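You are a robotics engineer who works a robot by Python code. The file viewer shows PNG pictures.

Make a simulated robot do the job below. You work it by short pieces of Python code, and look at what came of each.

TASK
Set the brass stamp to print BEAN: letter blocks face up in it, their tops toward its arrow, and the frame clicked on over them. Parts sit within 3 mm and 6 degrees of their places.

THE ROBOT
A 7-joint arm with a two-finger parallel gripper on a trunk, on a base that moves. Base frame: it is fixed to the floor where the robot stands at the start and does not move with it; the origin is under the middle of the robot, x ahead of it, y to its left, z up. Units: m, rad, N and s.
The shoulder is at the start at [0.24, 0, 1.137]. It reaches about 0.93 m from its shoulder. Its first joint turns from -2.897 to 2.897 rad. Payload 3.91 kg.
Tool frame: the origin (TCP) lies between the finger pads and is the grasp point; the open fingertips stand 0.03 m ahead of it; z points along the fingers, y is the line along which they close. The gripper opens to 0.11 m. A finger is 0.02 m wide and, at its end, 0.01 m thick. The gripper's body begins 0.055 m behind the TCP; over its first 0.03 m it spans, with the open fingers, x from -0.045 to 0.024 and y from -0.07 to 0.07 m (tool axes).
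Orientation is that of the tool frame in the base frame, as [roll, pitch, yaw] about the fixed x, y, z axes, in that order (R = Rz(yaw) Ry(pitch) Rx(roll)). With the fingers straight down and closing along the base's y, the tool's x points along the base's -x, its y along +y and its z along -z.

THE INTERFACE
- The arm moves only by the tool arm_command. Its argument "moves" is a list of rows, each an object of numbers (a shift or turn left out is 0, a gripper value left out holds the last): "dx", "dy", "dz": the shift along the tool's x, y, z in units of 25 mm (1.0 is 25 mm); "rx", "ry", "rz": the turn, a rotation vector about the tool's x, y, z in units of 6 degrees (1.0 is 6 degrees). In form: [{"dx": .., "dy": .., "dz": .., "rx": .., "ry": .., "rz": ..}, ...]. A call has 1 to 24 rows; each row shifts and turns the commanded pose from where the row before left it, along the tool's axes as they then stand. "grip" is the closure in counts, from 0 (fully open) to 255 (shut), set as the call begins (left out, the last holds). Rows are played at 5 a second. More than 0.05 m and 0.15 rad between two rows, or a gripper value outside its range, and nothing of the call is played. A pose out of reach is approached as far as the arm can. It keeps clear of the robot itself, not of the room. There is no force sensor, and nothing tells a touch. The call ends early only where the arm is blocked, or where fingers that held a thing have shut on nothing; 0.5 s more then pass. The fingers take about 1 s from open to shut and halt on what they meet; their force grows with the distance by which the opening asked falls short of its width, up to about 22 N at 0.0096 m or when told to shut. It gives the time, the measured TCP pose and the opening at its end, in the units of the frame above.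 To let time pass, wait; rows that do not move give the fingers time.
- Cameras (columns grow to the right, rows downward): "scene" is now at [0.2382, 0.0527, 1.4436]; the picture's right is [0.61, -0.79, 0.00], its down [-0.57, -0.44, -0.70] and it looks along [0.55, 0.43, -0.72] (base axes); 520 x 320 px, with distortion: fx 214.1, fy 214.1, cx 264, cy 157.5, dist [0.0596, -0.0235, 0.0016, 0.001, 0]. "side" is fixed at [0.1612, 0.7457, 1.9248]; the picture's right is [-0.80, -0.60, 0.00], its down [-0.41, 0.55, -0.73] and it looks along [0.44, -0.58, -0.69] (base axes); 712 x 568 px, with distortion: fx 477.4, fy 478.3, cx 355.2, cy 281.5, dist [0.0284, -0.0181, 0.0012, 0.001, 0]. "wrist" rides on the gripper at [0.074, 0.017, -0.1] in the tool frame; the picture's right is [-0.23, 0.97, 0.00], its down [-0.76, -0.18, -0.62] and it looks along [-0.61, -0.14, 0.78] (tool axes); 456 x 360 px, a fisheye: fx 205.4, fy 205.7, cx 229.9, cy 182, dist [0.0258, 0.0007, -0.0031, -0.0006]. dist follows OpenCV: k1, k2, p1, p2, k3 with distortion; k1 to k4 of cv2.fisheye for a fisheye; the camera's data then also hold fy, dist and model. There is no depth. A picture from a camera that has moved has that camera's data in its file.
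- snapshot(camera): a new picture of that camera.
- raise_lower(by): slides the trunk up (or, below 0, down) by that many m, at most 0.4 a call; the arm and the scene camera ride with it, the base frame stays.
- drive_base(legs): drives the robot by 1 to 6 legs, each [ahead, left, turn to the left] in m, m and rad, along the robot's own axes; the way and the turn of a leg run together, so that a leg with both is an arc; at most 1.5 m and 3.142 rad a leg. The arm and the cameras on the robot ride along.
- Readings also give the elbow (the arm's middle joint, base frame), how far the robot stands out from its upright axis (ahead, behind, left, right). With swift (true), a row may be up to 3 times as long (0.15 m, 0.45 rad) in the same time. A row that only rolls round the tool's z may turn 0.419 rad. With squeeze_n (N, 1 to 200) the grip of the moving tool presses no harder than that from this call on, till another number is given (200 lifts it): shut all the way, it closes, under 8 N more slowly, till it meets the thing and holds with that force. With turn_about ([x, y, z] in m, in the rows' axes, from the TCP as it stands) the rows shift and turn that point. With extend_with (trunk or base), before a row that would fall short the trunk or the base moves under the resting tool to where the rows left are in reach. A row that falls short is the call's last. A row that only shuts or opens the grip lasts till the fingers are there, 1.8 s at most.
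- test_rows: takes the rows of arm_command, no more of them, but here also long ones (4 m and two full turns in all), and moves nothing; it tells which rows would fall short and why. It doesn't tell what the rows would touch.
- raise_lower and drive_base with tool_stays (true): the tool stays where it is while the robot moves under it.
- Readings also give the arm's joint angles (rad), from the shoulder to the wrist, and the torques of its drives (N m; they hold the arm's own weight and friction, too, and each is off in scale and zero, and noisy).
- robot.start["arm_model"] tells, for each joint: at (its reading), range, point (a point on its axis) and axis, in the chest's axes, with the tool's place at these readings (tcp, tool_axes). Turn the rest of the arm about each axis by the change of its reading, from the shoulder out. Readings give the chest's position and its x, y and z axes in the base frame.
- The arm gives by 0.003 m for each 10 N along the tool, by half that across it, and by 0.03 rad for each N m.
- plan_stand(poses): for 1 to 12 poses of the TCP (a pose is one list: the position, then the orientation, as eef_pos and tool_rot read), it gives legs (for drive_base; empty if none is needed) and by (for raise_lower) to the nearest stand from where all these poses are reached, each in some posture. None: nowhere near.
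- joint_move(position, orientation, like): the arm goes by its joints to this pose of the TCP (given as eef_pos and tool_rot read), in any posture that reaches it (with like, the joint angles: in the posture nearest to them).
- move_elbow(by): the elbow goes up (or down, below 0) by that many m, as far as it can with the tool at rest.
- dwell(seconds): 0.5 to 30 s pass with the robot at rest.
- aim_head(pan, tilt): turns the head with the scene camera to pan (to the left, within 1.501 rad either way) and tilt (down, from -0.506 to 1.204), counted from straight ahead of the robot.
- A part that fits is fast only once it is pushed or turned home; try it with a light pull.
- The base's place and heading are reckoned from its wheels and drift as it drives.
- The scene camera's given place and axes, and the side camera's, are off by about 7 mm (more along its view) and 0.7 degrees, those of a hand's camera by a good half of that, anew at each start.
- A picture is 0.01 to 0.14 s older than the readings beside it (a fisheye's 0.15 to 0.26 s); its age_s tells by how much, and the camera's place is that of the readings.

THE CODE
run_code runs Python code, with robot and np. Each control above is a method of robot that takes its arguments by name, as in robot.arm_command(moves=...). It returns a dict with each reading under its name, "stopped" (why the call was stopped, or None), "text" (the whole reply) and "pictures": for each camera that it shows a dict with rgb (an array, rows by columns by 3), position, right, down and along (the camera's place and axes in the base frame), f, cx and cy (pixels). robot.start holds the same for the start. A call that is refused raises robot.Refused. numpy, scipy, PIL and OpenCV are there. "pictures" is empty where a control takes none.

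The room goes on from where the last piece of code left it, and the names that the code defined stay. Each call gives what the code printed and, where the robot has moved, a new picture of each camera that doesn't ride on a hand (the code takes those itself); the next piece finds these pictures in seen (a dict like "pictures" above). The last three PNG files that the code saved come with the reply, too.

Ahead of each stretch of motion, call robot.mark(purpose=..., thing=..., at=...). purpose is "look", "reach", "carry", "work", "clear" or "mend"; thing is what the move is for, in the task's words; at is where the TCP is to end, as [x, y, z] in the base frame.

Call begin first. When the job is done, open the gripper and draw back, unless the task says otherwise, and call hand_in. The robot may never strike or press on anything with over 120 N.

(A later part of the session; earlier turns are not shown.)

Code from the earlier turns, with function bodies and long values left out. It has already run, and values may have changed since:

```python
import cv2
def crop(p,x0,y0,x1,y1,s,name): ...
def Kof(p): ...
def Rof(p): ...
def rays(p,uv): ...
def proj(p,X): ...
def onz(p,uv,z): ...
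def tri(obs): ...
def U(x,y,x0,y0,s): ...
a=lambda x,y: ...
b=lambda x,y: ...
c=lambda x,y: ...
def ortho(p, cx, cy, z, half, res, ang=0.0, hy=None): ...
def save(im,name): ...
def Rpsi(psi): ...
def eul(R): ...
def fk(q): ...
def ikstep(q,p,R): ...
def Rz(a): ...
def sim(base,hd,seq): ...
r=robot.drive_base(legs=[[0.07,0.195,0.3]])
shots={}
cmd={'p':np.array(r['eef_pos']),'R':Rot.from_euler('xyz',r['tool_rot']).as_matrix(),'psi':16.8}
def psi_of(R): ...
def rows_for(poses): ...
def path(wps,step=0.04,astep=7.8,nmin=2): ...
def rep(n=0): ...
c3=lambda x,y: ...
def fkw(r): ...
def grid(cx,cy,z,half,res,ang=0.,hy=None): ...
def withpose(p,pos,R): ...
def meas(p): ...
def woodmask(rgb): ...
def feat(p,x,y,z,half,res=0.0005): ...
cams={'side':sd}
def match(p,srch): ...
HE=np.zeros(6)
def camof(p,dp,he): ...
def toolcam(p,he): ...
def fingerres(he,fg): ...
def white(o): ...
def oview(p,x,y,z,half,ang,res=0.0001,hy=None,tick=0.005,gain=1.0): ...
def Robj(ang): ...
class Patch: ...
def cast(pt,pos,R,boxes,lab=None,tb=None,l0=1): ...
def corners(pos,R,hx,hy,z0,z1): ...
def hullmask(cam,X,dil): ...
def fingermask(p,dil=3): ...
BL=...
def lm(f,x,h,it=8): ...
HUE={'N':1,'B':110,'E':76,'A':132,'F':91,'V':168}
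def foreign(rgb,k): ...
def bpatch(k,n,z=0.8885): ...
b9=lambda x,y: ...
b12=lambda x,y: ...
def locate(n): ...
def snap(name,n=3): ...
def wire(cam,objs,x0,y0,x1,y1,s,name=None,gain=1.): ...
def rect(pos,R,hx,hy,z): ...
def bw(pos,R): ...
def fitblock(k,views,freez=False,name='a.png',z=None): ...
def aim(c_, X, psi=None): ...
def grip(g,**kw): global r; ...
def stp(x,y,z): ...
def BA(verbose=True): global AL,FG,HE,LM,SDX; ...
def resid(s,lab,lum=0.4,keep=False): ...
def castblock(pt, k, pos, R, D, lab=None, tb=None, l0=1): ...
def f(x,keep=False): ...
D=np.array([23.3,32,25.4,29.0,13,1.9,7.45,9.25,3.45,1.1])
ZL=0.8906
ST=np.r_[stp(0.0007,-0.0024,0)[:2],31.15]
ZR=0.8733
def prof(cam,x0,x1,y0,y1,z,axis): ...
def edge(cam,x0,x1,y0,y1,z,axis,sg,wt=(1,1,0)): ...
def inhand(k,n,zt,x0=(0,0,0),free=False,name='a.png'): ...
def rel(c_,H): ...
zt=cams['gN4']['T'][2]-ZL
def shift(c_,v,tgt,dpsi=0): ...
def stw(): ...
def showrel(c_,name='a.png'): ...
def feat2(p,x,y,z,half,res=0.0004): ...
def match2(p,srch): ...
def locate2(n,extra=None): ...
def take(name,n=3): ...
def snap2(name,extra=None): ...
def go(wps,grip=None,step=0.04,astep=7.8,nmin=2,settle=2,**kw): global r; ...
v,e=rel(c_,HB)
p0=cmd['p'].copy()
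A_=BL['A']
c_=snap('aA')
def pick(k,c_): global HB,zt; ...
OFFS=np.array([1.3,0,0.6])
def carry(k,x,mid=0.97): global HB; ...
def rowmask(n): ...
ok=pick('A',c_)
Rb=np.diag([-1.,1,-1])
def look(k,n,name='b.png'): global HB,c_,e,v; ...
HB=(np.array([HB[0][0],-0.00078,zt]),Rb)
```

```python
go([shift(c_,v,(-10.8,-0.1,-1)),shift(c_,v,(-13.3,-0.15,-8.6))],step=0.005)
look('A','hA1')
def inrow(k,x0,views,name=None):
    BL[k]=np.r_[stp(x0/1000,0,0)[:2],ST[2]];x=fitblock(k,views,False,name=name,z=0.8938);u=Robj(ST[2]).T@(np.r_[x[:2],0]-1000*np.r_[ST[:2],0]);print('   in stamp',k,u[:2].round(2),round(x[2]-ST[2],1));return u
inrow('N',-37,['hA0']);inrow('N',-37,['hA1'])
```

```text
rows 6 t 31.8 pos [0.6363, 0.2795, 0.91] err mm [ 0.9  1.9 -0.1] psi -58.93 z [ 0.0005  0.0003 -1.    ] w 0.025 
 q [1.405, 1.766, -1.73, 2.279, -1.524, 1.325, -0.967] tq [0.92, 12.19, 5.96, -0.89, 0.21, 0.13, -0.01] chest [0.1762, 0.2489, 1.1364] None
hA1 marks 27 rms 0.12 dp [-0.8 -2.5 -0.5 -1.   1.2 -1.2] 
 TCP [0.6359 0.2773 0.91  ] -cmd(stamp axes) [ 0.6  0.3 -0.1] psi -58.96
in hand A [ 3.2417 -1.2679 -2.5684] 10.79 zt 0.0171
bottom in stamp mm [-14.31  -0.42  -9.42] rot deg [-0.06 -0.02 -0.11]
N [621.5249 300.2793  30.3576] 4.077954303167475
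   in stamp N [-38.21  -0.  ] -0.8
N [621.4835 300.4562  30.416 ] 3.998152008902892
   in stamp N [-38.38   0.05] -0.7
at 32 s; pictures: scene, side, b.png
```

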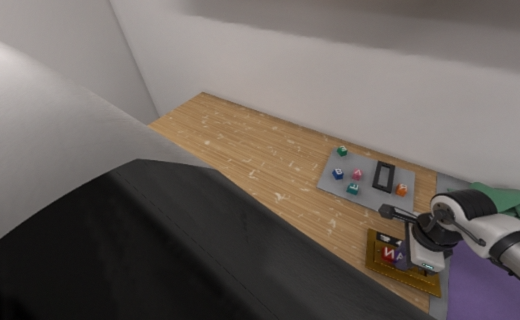

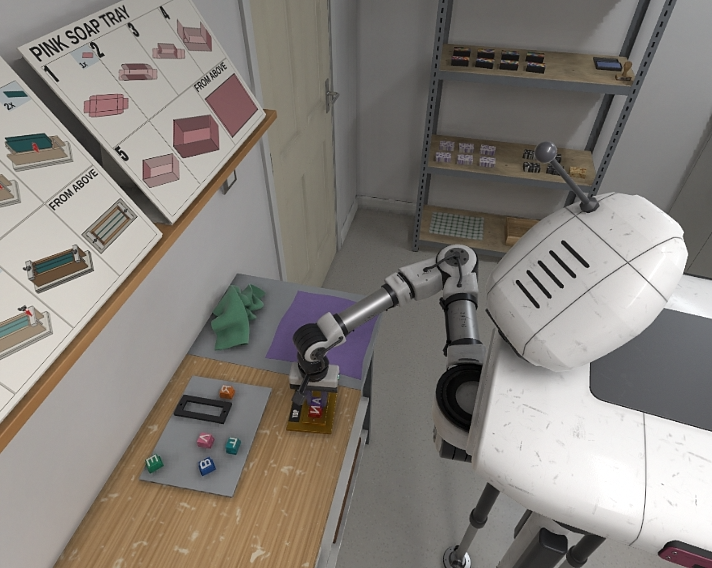

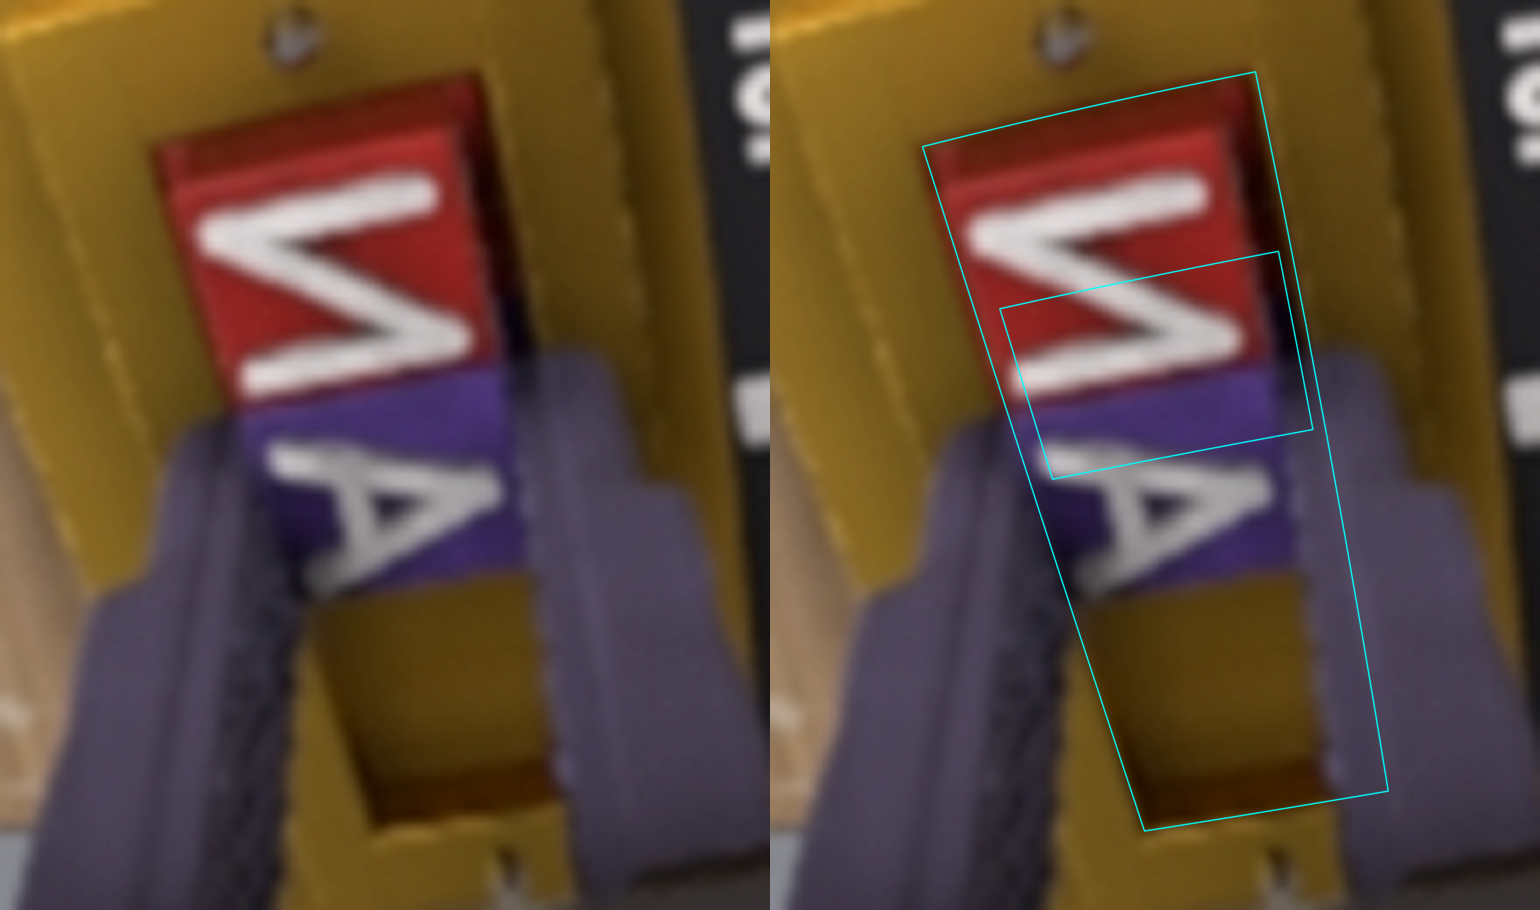

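```python
def pick(k,c_):
    global zt,HB
    psi=c_['cmd']['psi']+((BL[k][2]-90-psi_of(c_['TR'])+180)%360-180)
    X=np.r_[BL[k][:2],ZL]-Rpsi(psi)@np.array([0.002,-0.0008,0.0188])
    t=aim(c_,X,psi);go([(t[0],t[1],t[2]+0.016,t[3]),t],step=0.014,settle=2)
    c1=snap('g'+k);fitblock(k,['g'+k],name=None);u=c1['TR'].T@(np.r_[BL[k][:2],ZL]-c1['T'])*1000;print('tool',u.round(1))
    uv=proj(c1,[np.r_[BL[k][:2],ZL]+Robj(BL[k][2])@[-.0117,0,-.014]])[0].round().astype(int);h=cv2.cvtColor(c1['rgb'],cv2.COLOR_RGB2HSV)[uv[1],uv[0]];print('hsv',h)
    crop(c1,160,90,310,220,6,'a.png')
    if abs(u[0]-2)<3 and abs(u[1]+.8)<3 and 17<u[2]<21.5 and h[1]>70 and abs(int(h[0])-HUE[k])<12:
        grip(255);c1=snap('c'+k);zt=c1['T'][2]-ZL;h=inhand(k,'c'+k,zt,(u[0],-.8,0),name=None);crop(c1,160,90,310,220,6,'a.png')
        HB=(np.array([h[0][0],-0.00078,zt]),Rb)
        return 0.023<r['width']<0.027
    return False
def release_and_hover(k,k2):
    global c_
    p0=cmd['p'].copy();ps0=cmd['psi']
    robot.mark(purpose='clear',thing='letter block '+k,at=[float(p0[0]),float(p0[1]),0.945])
    grip(168)
    if r['width']<0.034: print('not open');return
    B_=BL[k2];robot.mark(purpose='reach',thing='letter block '+k2,at=[float(B_[0]),float(B_[1]),0.909])
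    go([(p0[0]+.001,p0[1]+.001,0.947,ps0),((p0[0]+B_[0])/2,(p0[1]+B_[1])/2,0.965,(ps0+B_[2]-90)/2),(B_[0]-.002,B_[1]-.001,0.94,B_[2]-90)],step=0.035)
    c_=snap('a'+k2);crop(c_,0,0,456,360,3,'b.png');fitblock(k2,['a'+k2])
    print('tool',(c_['TR'].T@(np.r_[BL[k2][:2],ZL]-c_['T'])*1000).round(1))
    crop(robot.snapshot(camera='side')['pictures']['side'],280,370,350,440,12,'c.png')
release_and_hover('A','E')
```

```text
rows 1 t 32.6 pos [0.6361, 0.2795, 0.91] err mm [ 0.7  1.9 -0.1] psi -58.93 z [ 0.0005  0.0003 -1.    ] w 0.0382 
 q [1.405, 1.766, -1.73, 2.279, -1.522, 1.325, -0.967] tq [1.11, 11.84, 6.46, -1.43, 0.0, -0.05, 0.0] chest [0.1761, 0.2489, 1.1364] None
rows 16 t 36.0 pos [0.8314, 0.6168, 0.9383] err mm [-0.3  2.7 -1.7] psi -17.62 z [-0.0014 -0.0012 -1.    ] w 0.0382 
 q [0.281, 1.663, -1.707, 1.075, -1.426, 1.497, -1.758] tq [1.39, 20.48, 6.28, -1.68, -0.08, -0.12, 0.05] chest [0.1761, 0.2487, 1.1364] None
aE marks 15 rms 0.19 dp [-0.1 -0.6 -0.  -2.1  5.6 -0.8] 
 TCP [0.8315 0.616  0.9389] -cmd [-0.2  1.8 -1.1] psi -17.6 z [-0.0068 -0.0023 -1.    ]
E [833.9094 615.1549  72.0529] 2.0414987377518443
tool [-2.8  0.2 48.3]
at 36 s; pictures: scene, side, b.png, a.png, c.png
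```

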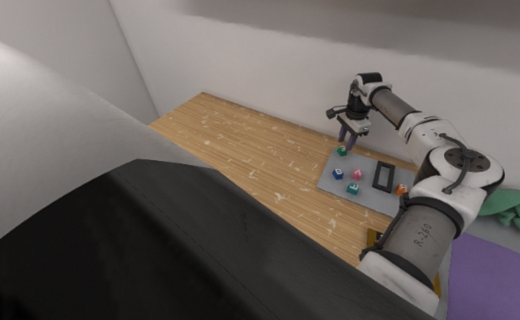

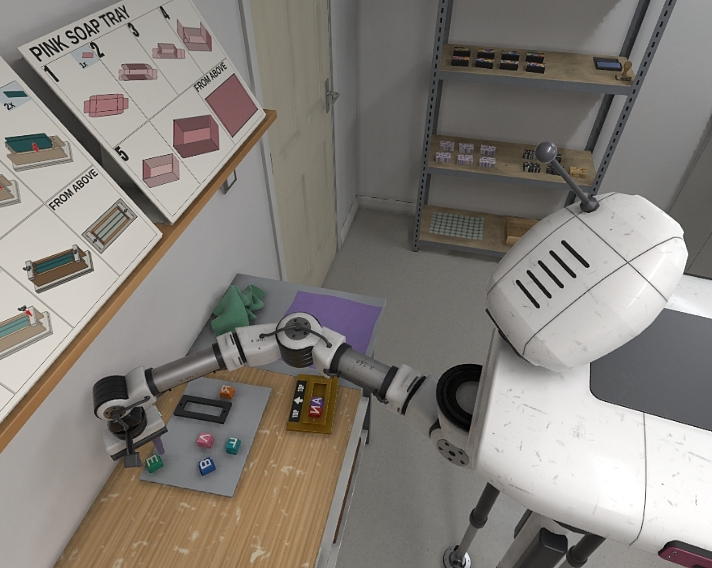

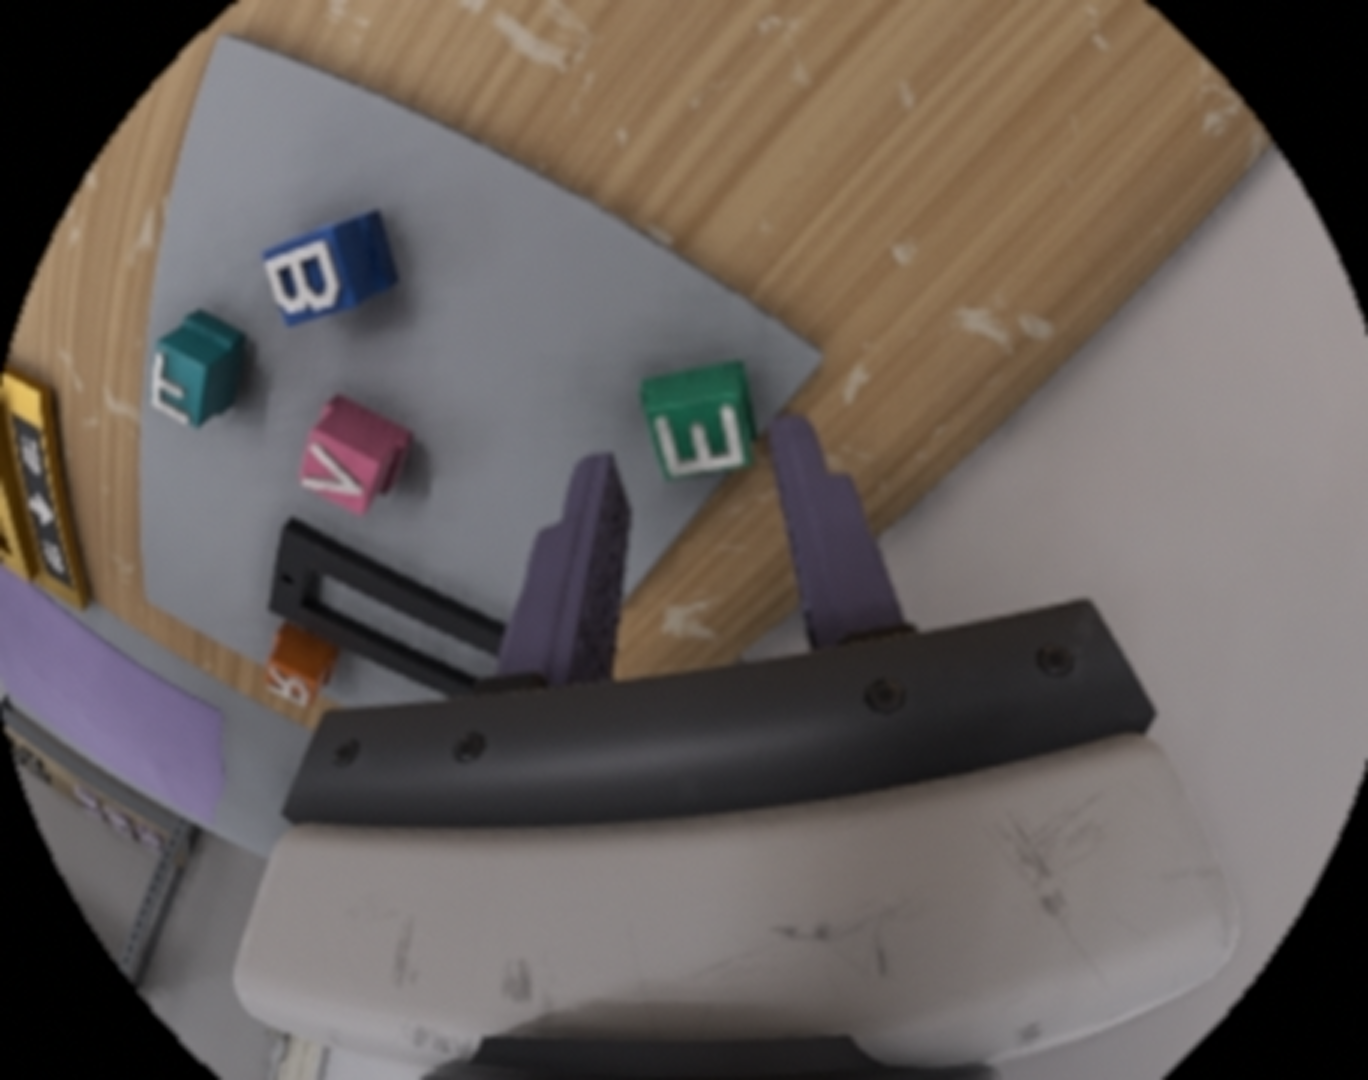

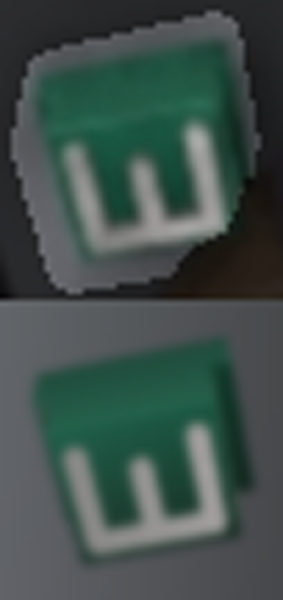

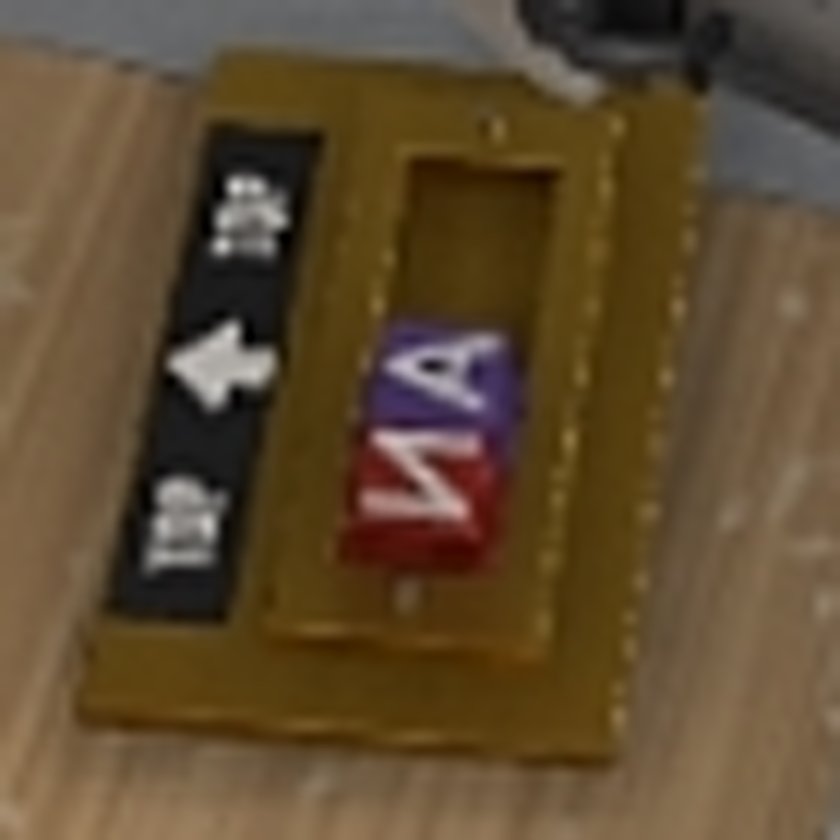

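```python
ok=pick('E',c_);print(ok)
if ok:
    OFFS=np.array([1.2,0.4,0.6]);carry('E',14.8)
```

```text
rows 6 t 37.3 pos [0.8359, 0.6138, 0.9104] err mm [-0.3  0.3 -0.1] psi -17.62 z [ 0.0002  0.0006 -1.    ] w 0.0382 
 q [0.274, 1.623, -1.728, 1.054, -1.449, 1.459, -1.772] tq [1.21, 20.92, 6.4, -1.71, 0.0, -0.03, 0.03] chest [0.1761, 0.2489, 1.1364] None
gE marks 6 rms 0.22 dp [ 0.2  0.4 -0.8  0.   1.2  1.2] 
 TCP [0.8365 0.6144 0.9089] -cmd [ 0.2  0.9 -1.6] psi -17.54 z [-0.0001 -0.0003 -1.    ]
E [833.9213 615.2461  71.8437] 2.4854186486523537
tool [ 2.7  0.1 18.3]
hsv [ 79 163  89]
rows 1 t 38.1 pos [0.835, 0.616, 0.9098] err mm [-1.2  2.5 -0.7] psi -17.62 z [ 0.0002  0.0006 -1.    ] w 0.025 
 q [0.271, 1.621, -1.728, 1.049, -1.449, 1.461, -1.775] tq [1.01, 20.58, 6.41, -1.59, -0.01, -0.04, -0.01] chest [0.1761, 0.2489, 1.1364] None
cE marks 5 rms 0.08 dp [ 1.  -0.9 -0.5  0.2 -0.7  0.5] 
 TCP [0.8372 0.6151 0.9095] -cmd [ 0.9  1.6 -1. ] psi -17.56 z [ 0.0017  0.0001 -1.    ]
in hand E [ 3.0383 -0.6636  0.3647] 3.26 zt 0.0189
True
rows 15 t 41.6 pos [0.65, 0.2552, 0.9512] err mm [0.  1.8 1.2] psi -58.88 z [ 0.     -0.0012 -1.    ] w 0.025 
 q [1.468, 1.808, -1.632, 2.232, -1.419, 1.379, -1.079] tq [0.73, 12.54, 7.03, -2.09, 0.02, 0.01, 0.04] chest [0.1761, 0.2489, 1.1364] None
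rows 5 t 42.6 pos [0.6503, 0.2554, 0.9268] err mm [0.3 2.  1.2] psi -58.76 z [ 0.0015 -0.0014 -1.    ] w 0.025 
 q [1.454, 1.782, -1.689, 2.232, -1.477, 1.349, -1.065] tq [1.36, 12.52, 6.7, -1.7, -0.06, -0.06, 0.02] chest [0.1761, 0.2489, 1.1364] None
hE0 marks 17 rms 0.13 dp [ 0.7 -3.6  0.1 -0.1  3.  -2.9] 
 TCP [0.6513 0.2521 0.927 ] -cmd(stamp axes) [1.8 0.5 1.4] psi -58.93
in hand E [ 3.2555 -0.7574  0.8797] 5.9 zt 0.0189
bottom in stamp mm [15.2  -0.32  5.78] rot deg [-0.11 -0.04 -0.08]
at 43 s; pictures: scene, side, a.png, b.png
```

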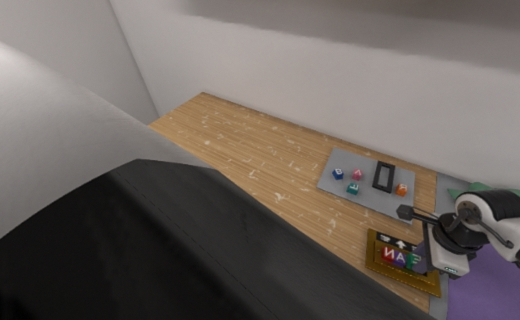

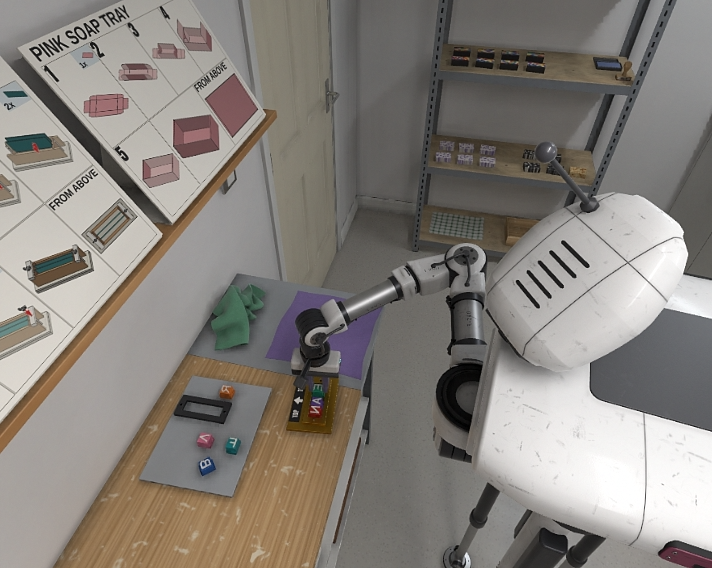

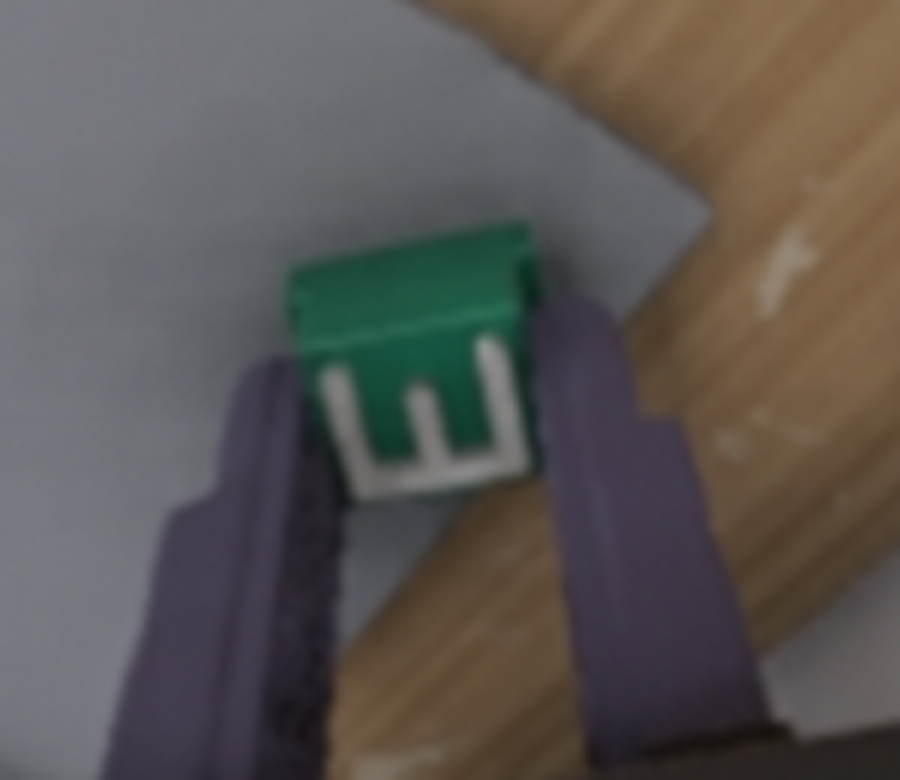

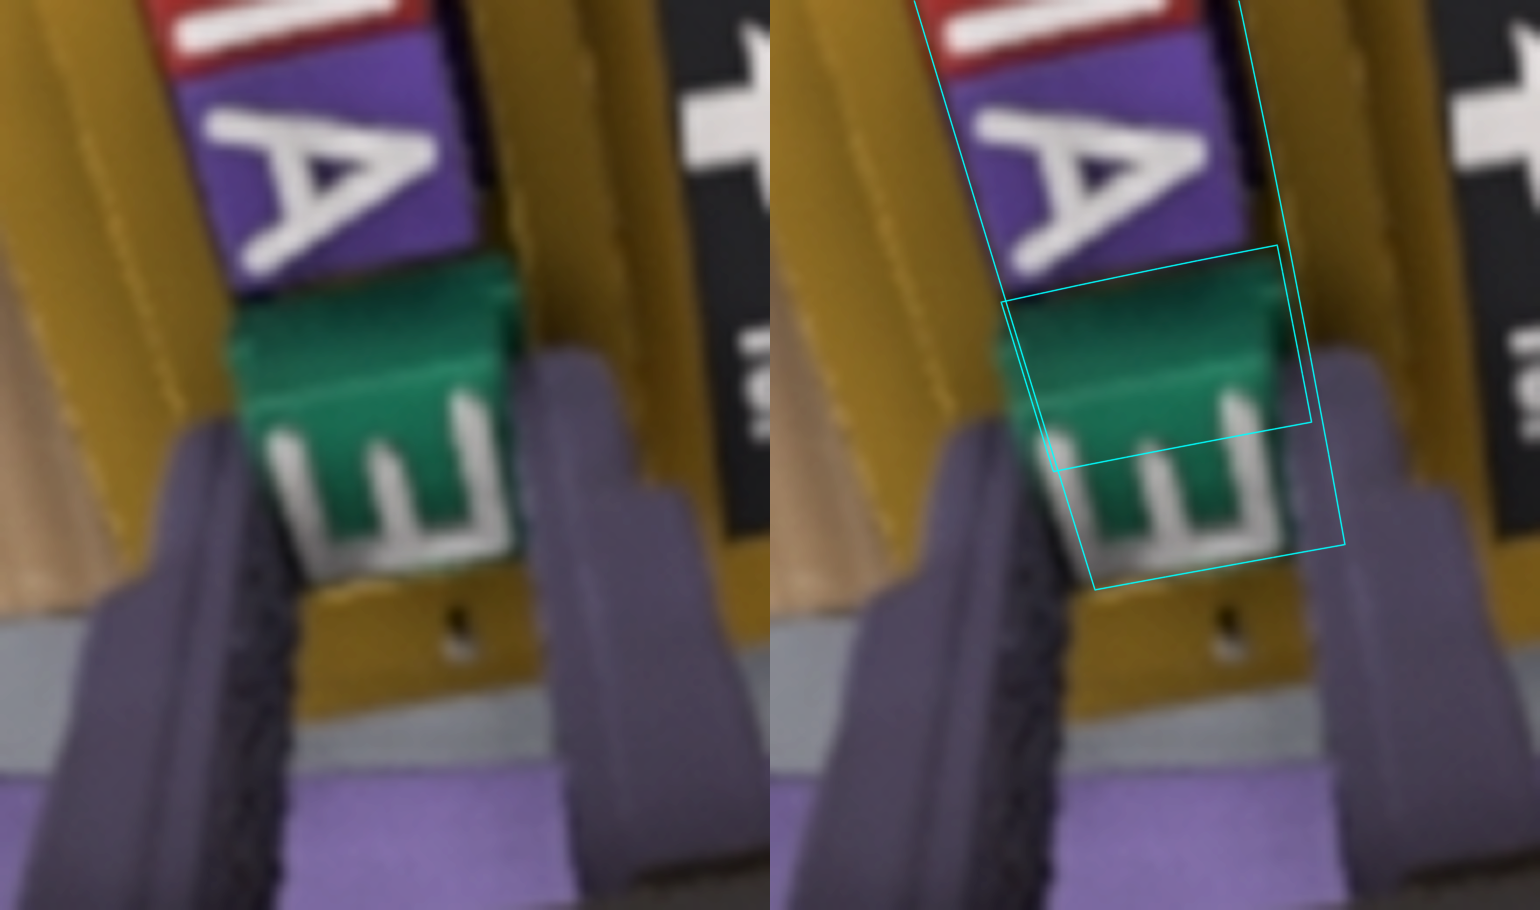

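```python
inrow('N',-38,['hE0']);uA=inrow('A',-14,['hE0'])
HB0=HB
go([shift(c_,v,(13.0,-0.1,-1)),shift(c_,v,(10.4,-0.15,-8.8))],step=0.005)
look('E','hE1');v,e=rel(c_,HB0)
inrow('N',-38,['hE1']);uA=inrow('A',-14,['hE1'])
save(np.vstack([oview(cams[n],ST[0],ST[1],0.8915,0.07,ST[2],0.0001,hy=0.025,gain=1.2) for n in ('hE0','hE1')]),'c.png')
```

```text
N [621.7324 300.0741  30.1435] 4.416507964375015
   in stamp N [-37.92   0.07] -1.0
A [633.6305 279.3542  31.1429] 3.265714937735108
   in stamp A [-14.04  -0.47] -0.0
rows 7 t 44.1 pos [0.6474, 0.2593, 0.9122] err mm [-0.2  1.7  1.2] psi -58.76 z [ 0.0043 -0.0021 -1.    ] w 0.025 
 q [1.44, 1.765, -1.726, 2.241, -1.517, 1.332, -1.042] tq [0.73, 11.99, 6.02, -0.23, 0.44, 0.05, 0.04] chest [0.1762, 0.2488, 1.1364] None
hE1 marks 18 rms 0.13 dp [ 0.8 -3.  -1.   0.6  0.9 -1.7] 
 TCP [0.6483 0.2563 0.912 ] -cmd(stamp axes) [ 1.4 -0.   1. ] psi -58.84
in hand E [ 3.3716 -0.6894 -1.8032] 10.15 zt 0.0189
bottom in stamp mm [10.06 -0.52 -9.18] rot deg [ 0.05 -0.2   0.01]
bottom in stamp mm [10.18 -0.52 -9.18] rot deg [ 0.05 -0.2   0.01]
N [621.4971 300.1743  30.6632] 4.488555460706921
   in stamp N [-38.13  -0.08] -0.5
A [633.3393 279.5574  30.8442] 3.6558461160706157
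   in stamp A [-14.36  -0.61] -0.3
at 44 s; pictures: scene, side, b.png, c.png
```

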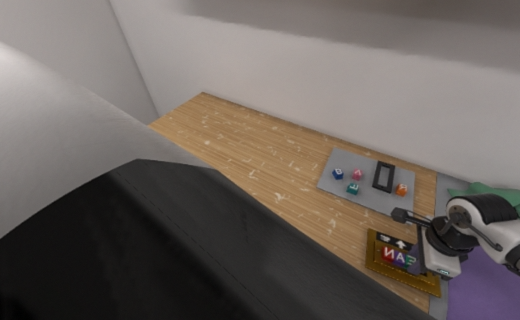

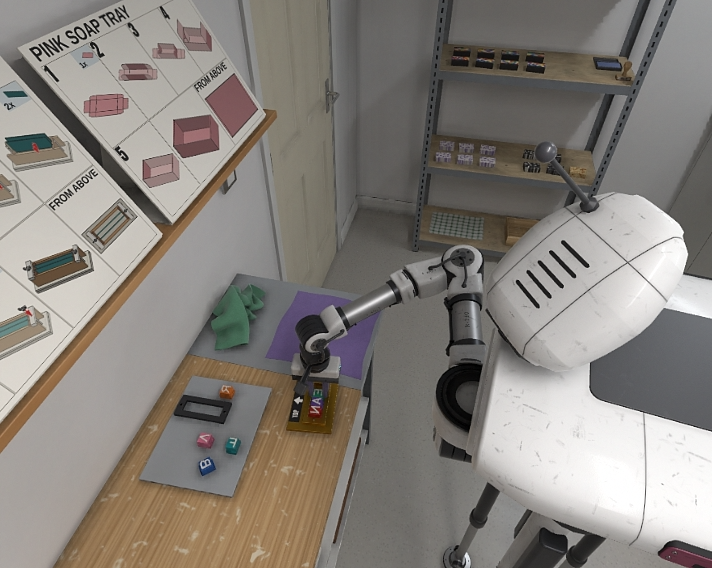

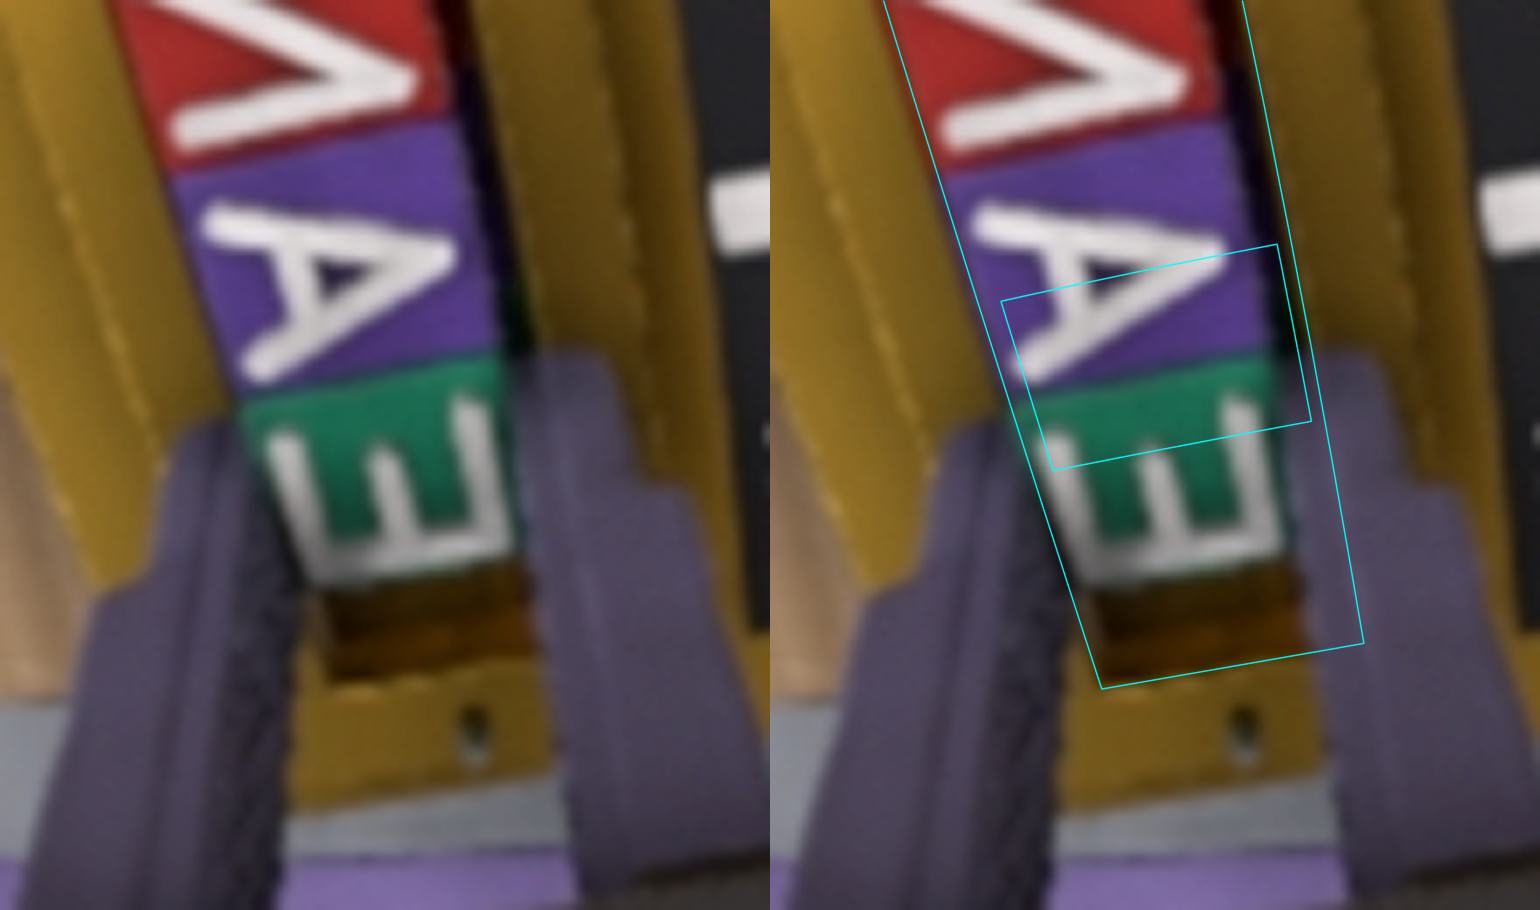

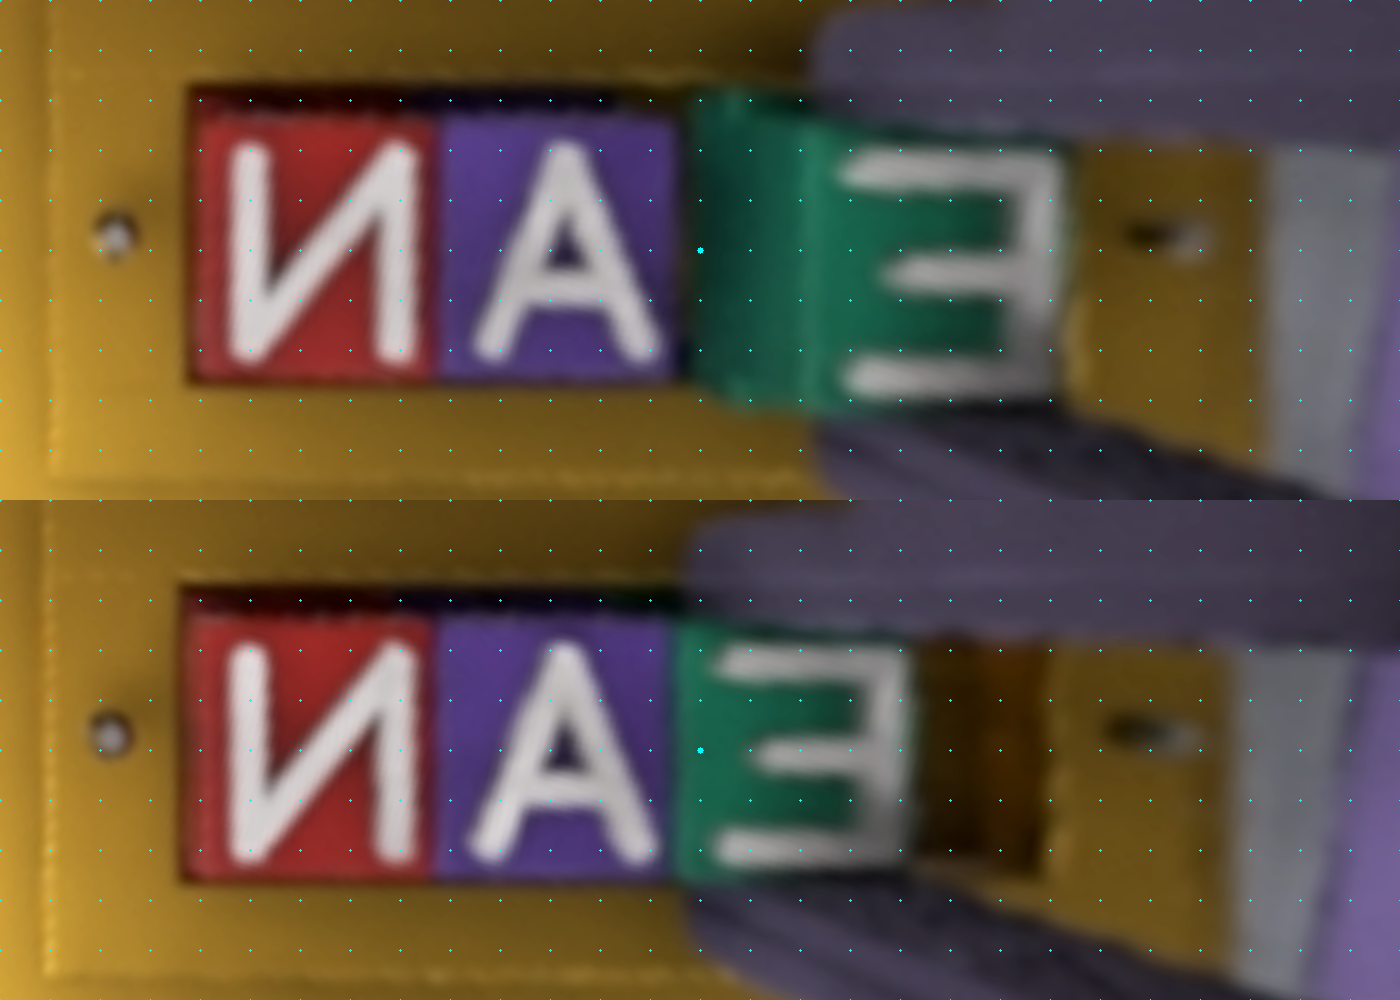

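```python
release_and_hover('E','B')
```

```text
rows 1 t 44.9 pos [0.6477, 0.2594, 0.9099] err mm [ 0.1  1.8 -1.1] psi -58.82 z [-0.0034  0.0026 -1.    ] w 0.0378 
 q [1.44, 1.761, -1.728, 2.236, -1.51, 1.332, -1.047] tq [1.26, 11.87, 6.75, -1.64, 0.07, 0.04, -0.06] chest [0.1761, 0.2489, 1.1364] None
rows 23 t 49.7 pos [0.7297, 0.5494, 0.9412] err mm [-0.6  1.6  1.2] psi 156.05 z [-0.0025 -0.0006 -1.    ] w 0.0378 
 q [0.56, 1.873, -1.829, 1.677, -1.283, 1.293, 1.747] tq [0.67, 16.12, 7.51, -3.41, -0.1, -0.05, -0.05] chest [0.1761, 0.2488, 1.1363] None
aB marks 33 rms 0.13 dp [ 2.9 -2.9 -0.2  0.3  0.7 -1.9] 
 TCP [0.7323 0.5462 0.9412] -cmd [ 2.  -1.6  1.2] psi 156.02 z [-0.005  -0.0009 -1.    ]
B [ 732.2734  548.9497 -113.5657] 2.6713892077708503
tool [-0.9 -2.7 50.6]
at 50 s; pictures: scene, side, b.png, a.png, c.png
```

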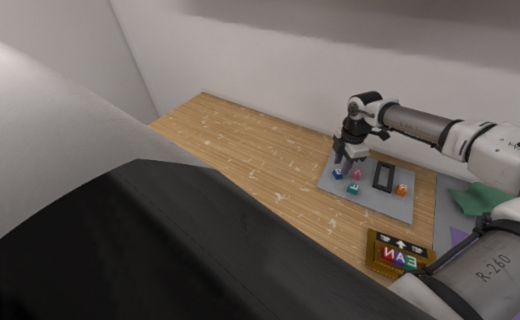

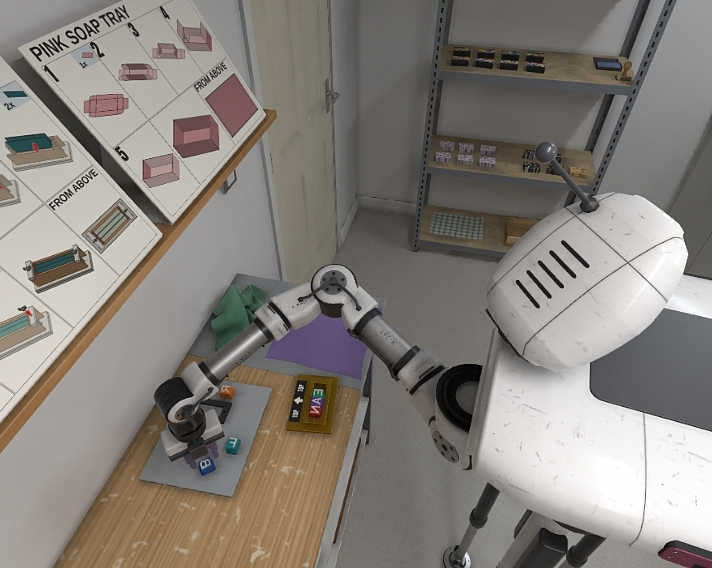

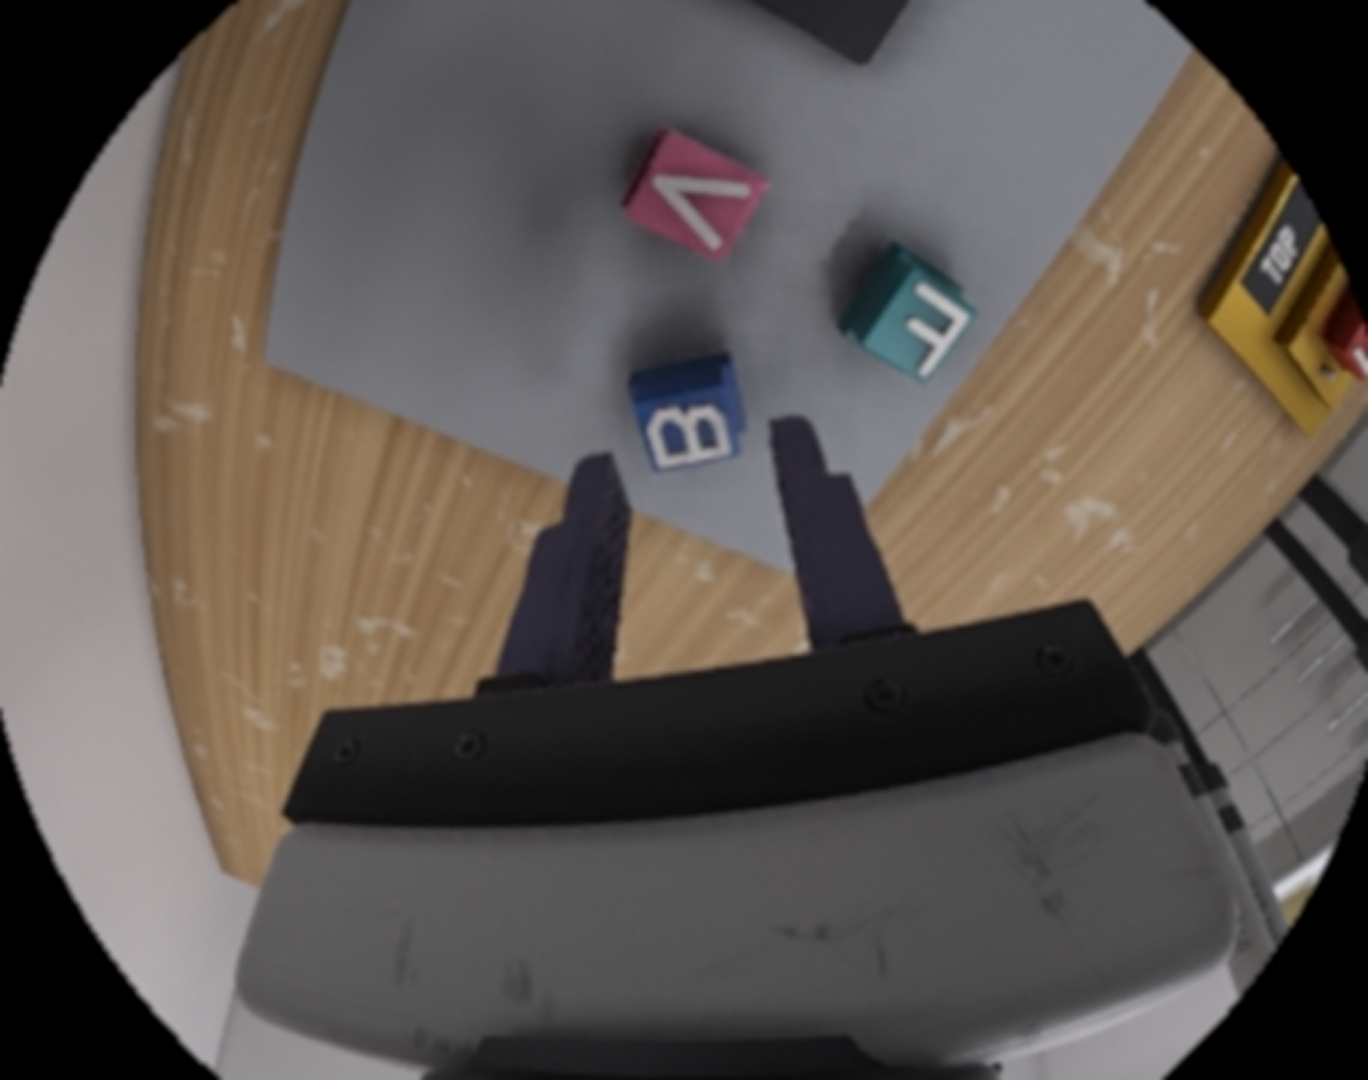

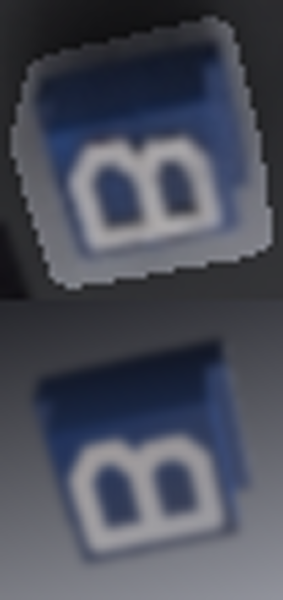

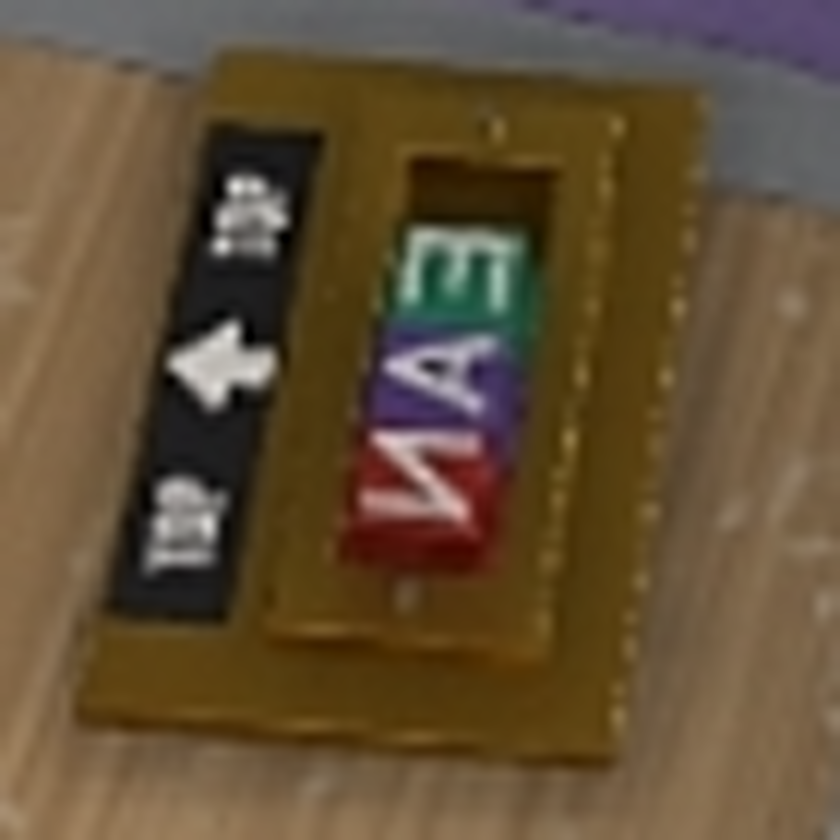

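```python
ok=pick('B',c_);print(ok)
if ok:
    OFFS=np.array([1.6,0.4,1.0]);carry('B',37.5);print(inrow('E',10,['hB0']))
```

```text
rows 6 t 51.0 pos [0.7286, 0.5522, 0.9088] err mm [0.4 1.6 0.6] psi 156.16 z [-0.0025 -0.0006 -1.    ] w 0.0378 
 q [0.543, 1.831, -1.876, 1.679, -1.328, 1.251, 1.765] tq [1.18, 16.52, 7.45, -2.56, -0.03, -0.02, 0.0] chest [0.1761, 0.2488, 1.1364] None
gB marks 21 rms 0.11 dp [ 2.7 -2.8 -0.   0.6  1.1 -0.1] 
 TCP [0.7308 0.5486 0.9088] -cmd [ 2.7 -2.   0.5] psi 156.18 z [-0.0045 -0.0006 -1.    ]
B [ 732.165   549.1013 -113.3027] 2.5118937465031
tool [ 1.1 -1.  18.1]
hsv [110 161  54]
rows 1 t 51.8 pos [0.7286, 0.5522, 0.9088] err mm [0.4 1.6 0.6] psi 156.16 z [-0.0025 -0.0006 -1.    ] w 0.0251 
 q [0.543, 1.831, -1.876, 1.679, -1.328, 1.251, 1.765] tq [0.99, 16.44, 7.17, -3.28, -0.05, -0.03, 0.02] chest [0.1761, 0.2489, 1.1363] None
cB marks 21 rms 0.13 dp [ 2.5 -3.3 -0.2  0.7  0.7  0. ] 
 TCP [0.7306 0.5481 0.9086] -cmd [ 2.4 -2.5  0.4] psi 156.18 z [-0.004  -0.0007 -1.    ]
in hand B [ 0.9677 -0.2725 -0.4272] 3.48 zt 0.018
True
rows 22 t 56.8 pos [0.6595, 0.2363, 0.9516] err mm [-0.9  0.2  1.6] psi -58.93 z [ 0.001  -0.0006 -1.    ] w 0.0251 
 q [1.496, 1.735, -1.602, 2.194, -1.456, 1.45, -1.129] tq [1.18, 12.59, 7.13, -2.26, 0.03, 0.0, 0.03] chest [0.1761, 0.2488, 1.1366] None
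rows 5 t 57.9 pos [0.6603, 0.2382, 0.9255] err mm [-0.1  2.1  1.2] psi -59.16 z [ 0.0026 -0.0031 -1.    ] w 0.0251 
 q [1.484, 1.707, -1.662, 2.196, -1.513, 1.419, -1.115] tq [0.63, 12.57, 6.72, -0.98, -0.07, -0.05, 0.03] chest [0.1761, 0.2489, 1.1366] None
hB0 marks 13 rms 0.22 dp [-0.6 -3.7  0.  -0.9  3.6 -0.7] 
 TCP [0.6602 0.235  0.9256] -cmd(stamp axes) [ 0.8 -0.8  1.3] psi -59.13
in hand B [ 1.1771 -0.4793  1.3264] 7.79 zt 0.018
bottom in stamp mm [36.64 -1.63  5.34] rot deg [-0.2  -0.16 -0.28]
E [646.299  259.1708  30.9204] 2.747304187101129
   in stamp E [ 9.79 -0.07] -0.2
[ 9.7895 -0.0661  0.    ]
at 58 s; pictures: scene, side, a.png, b.png
```

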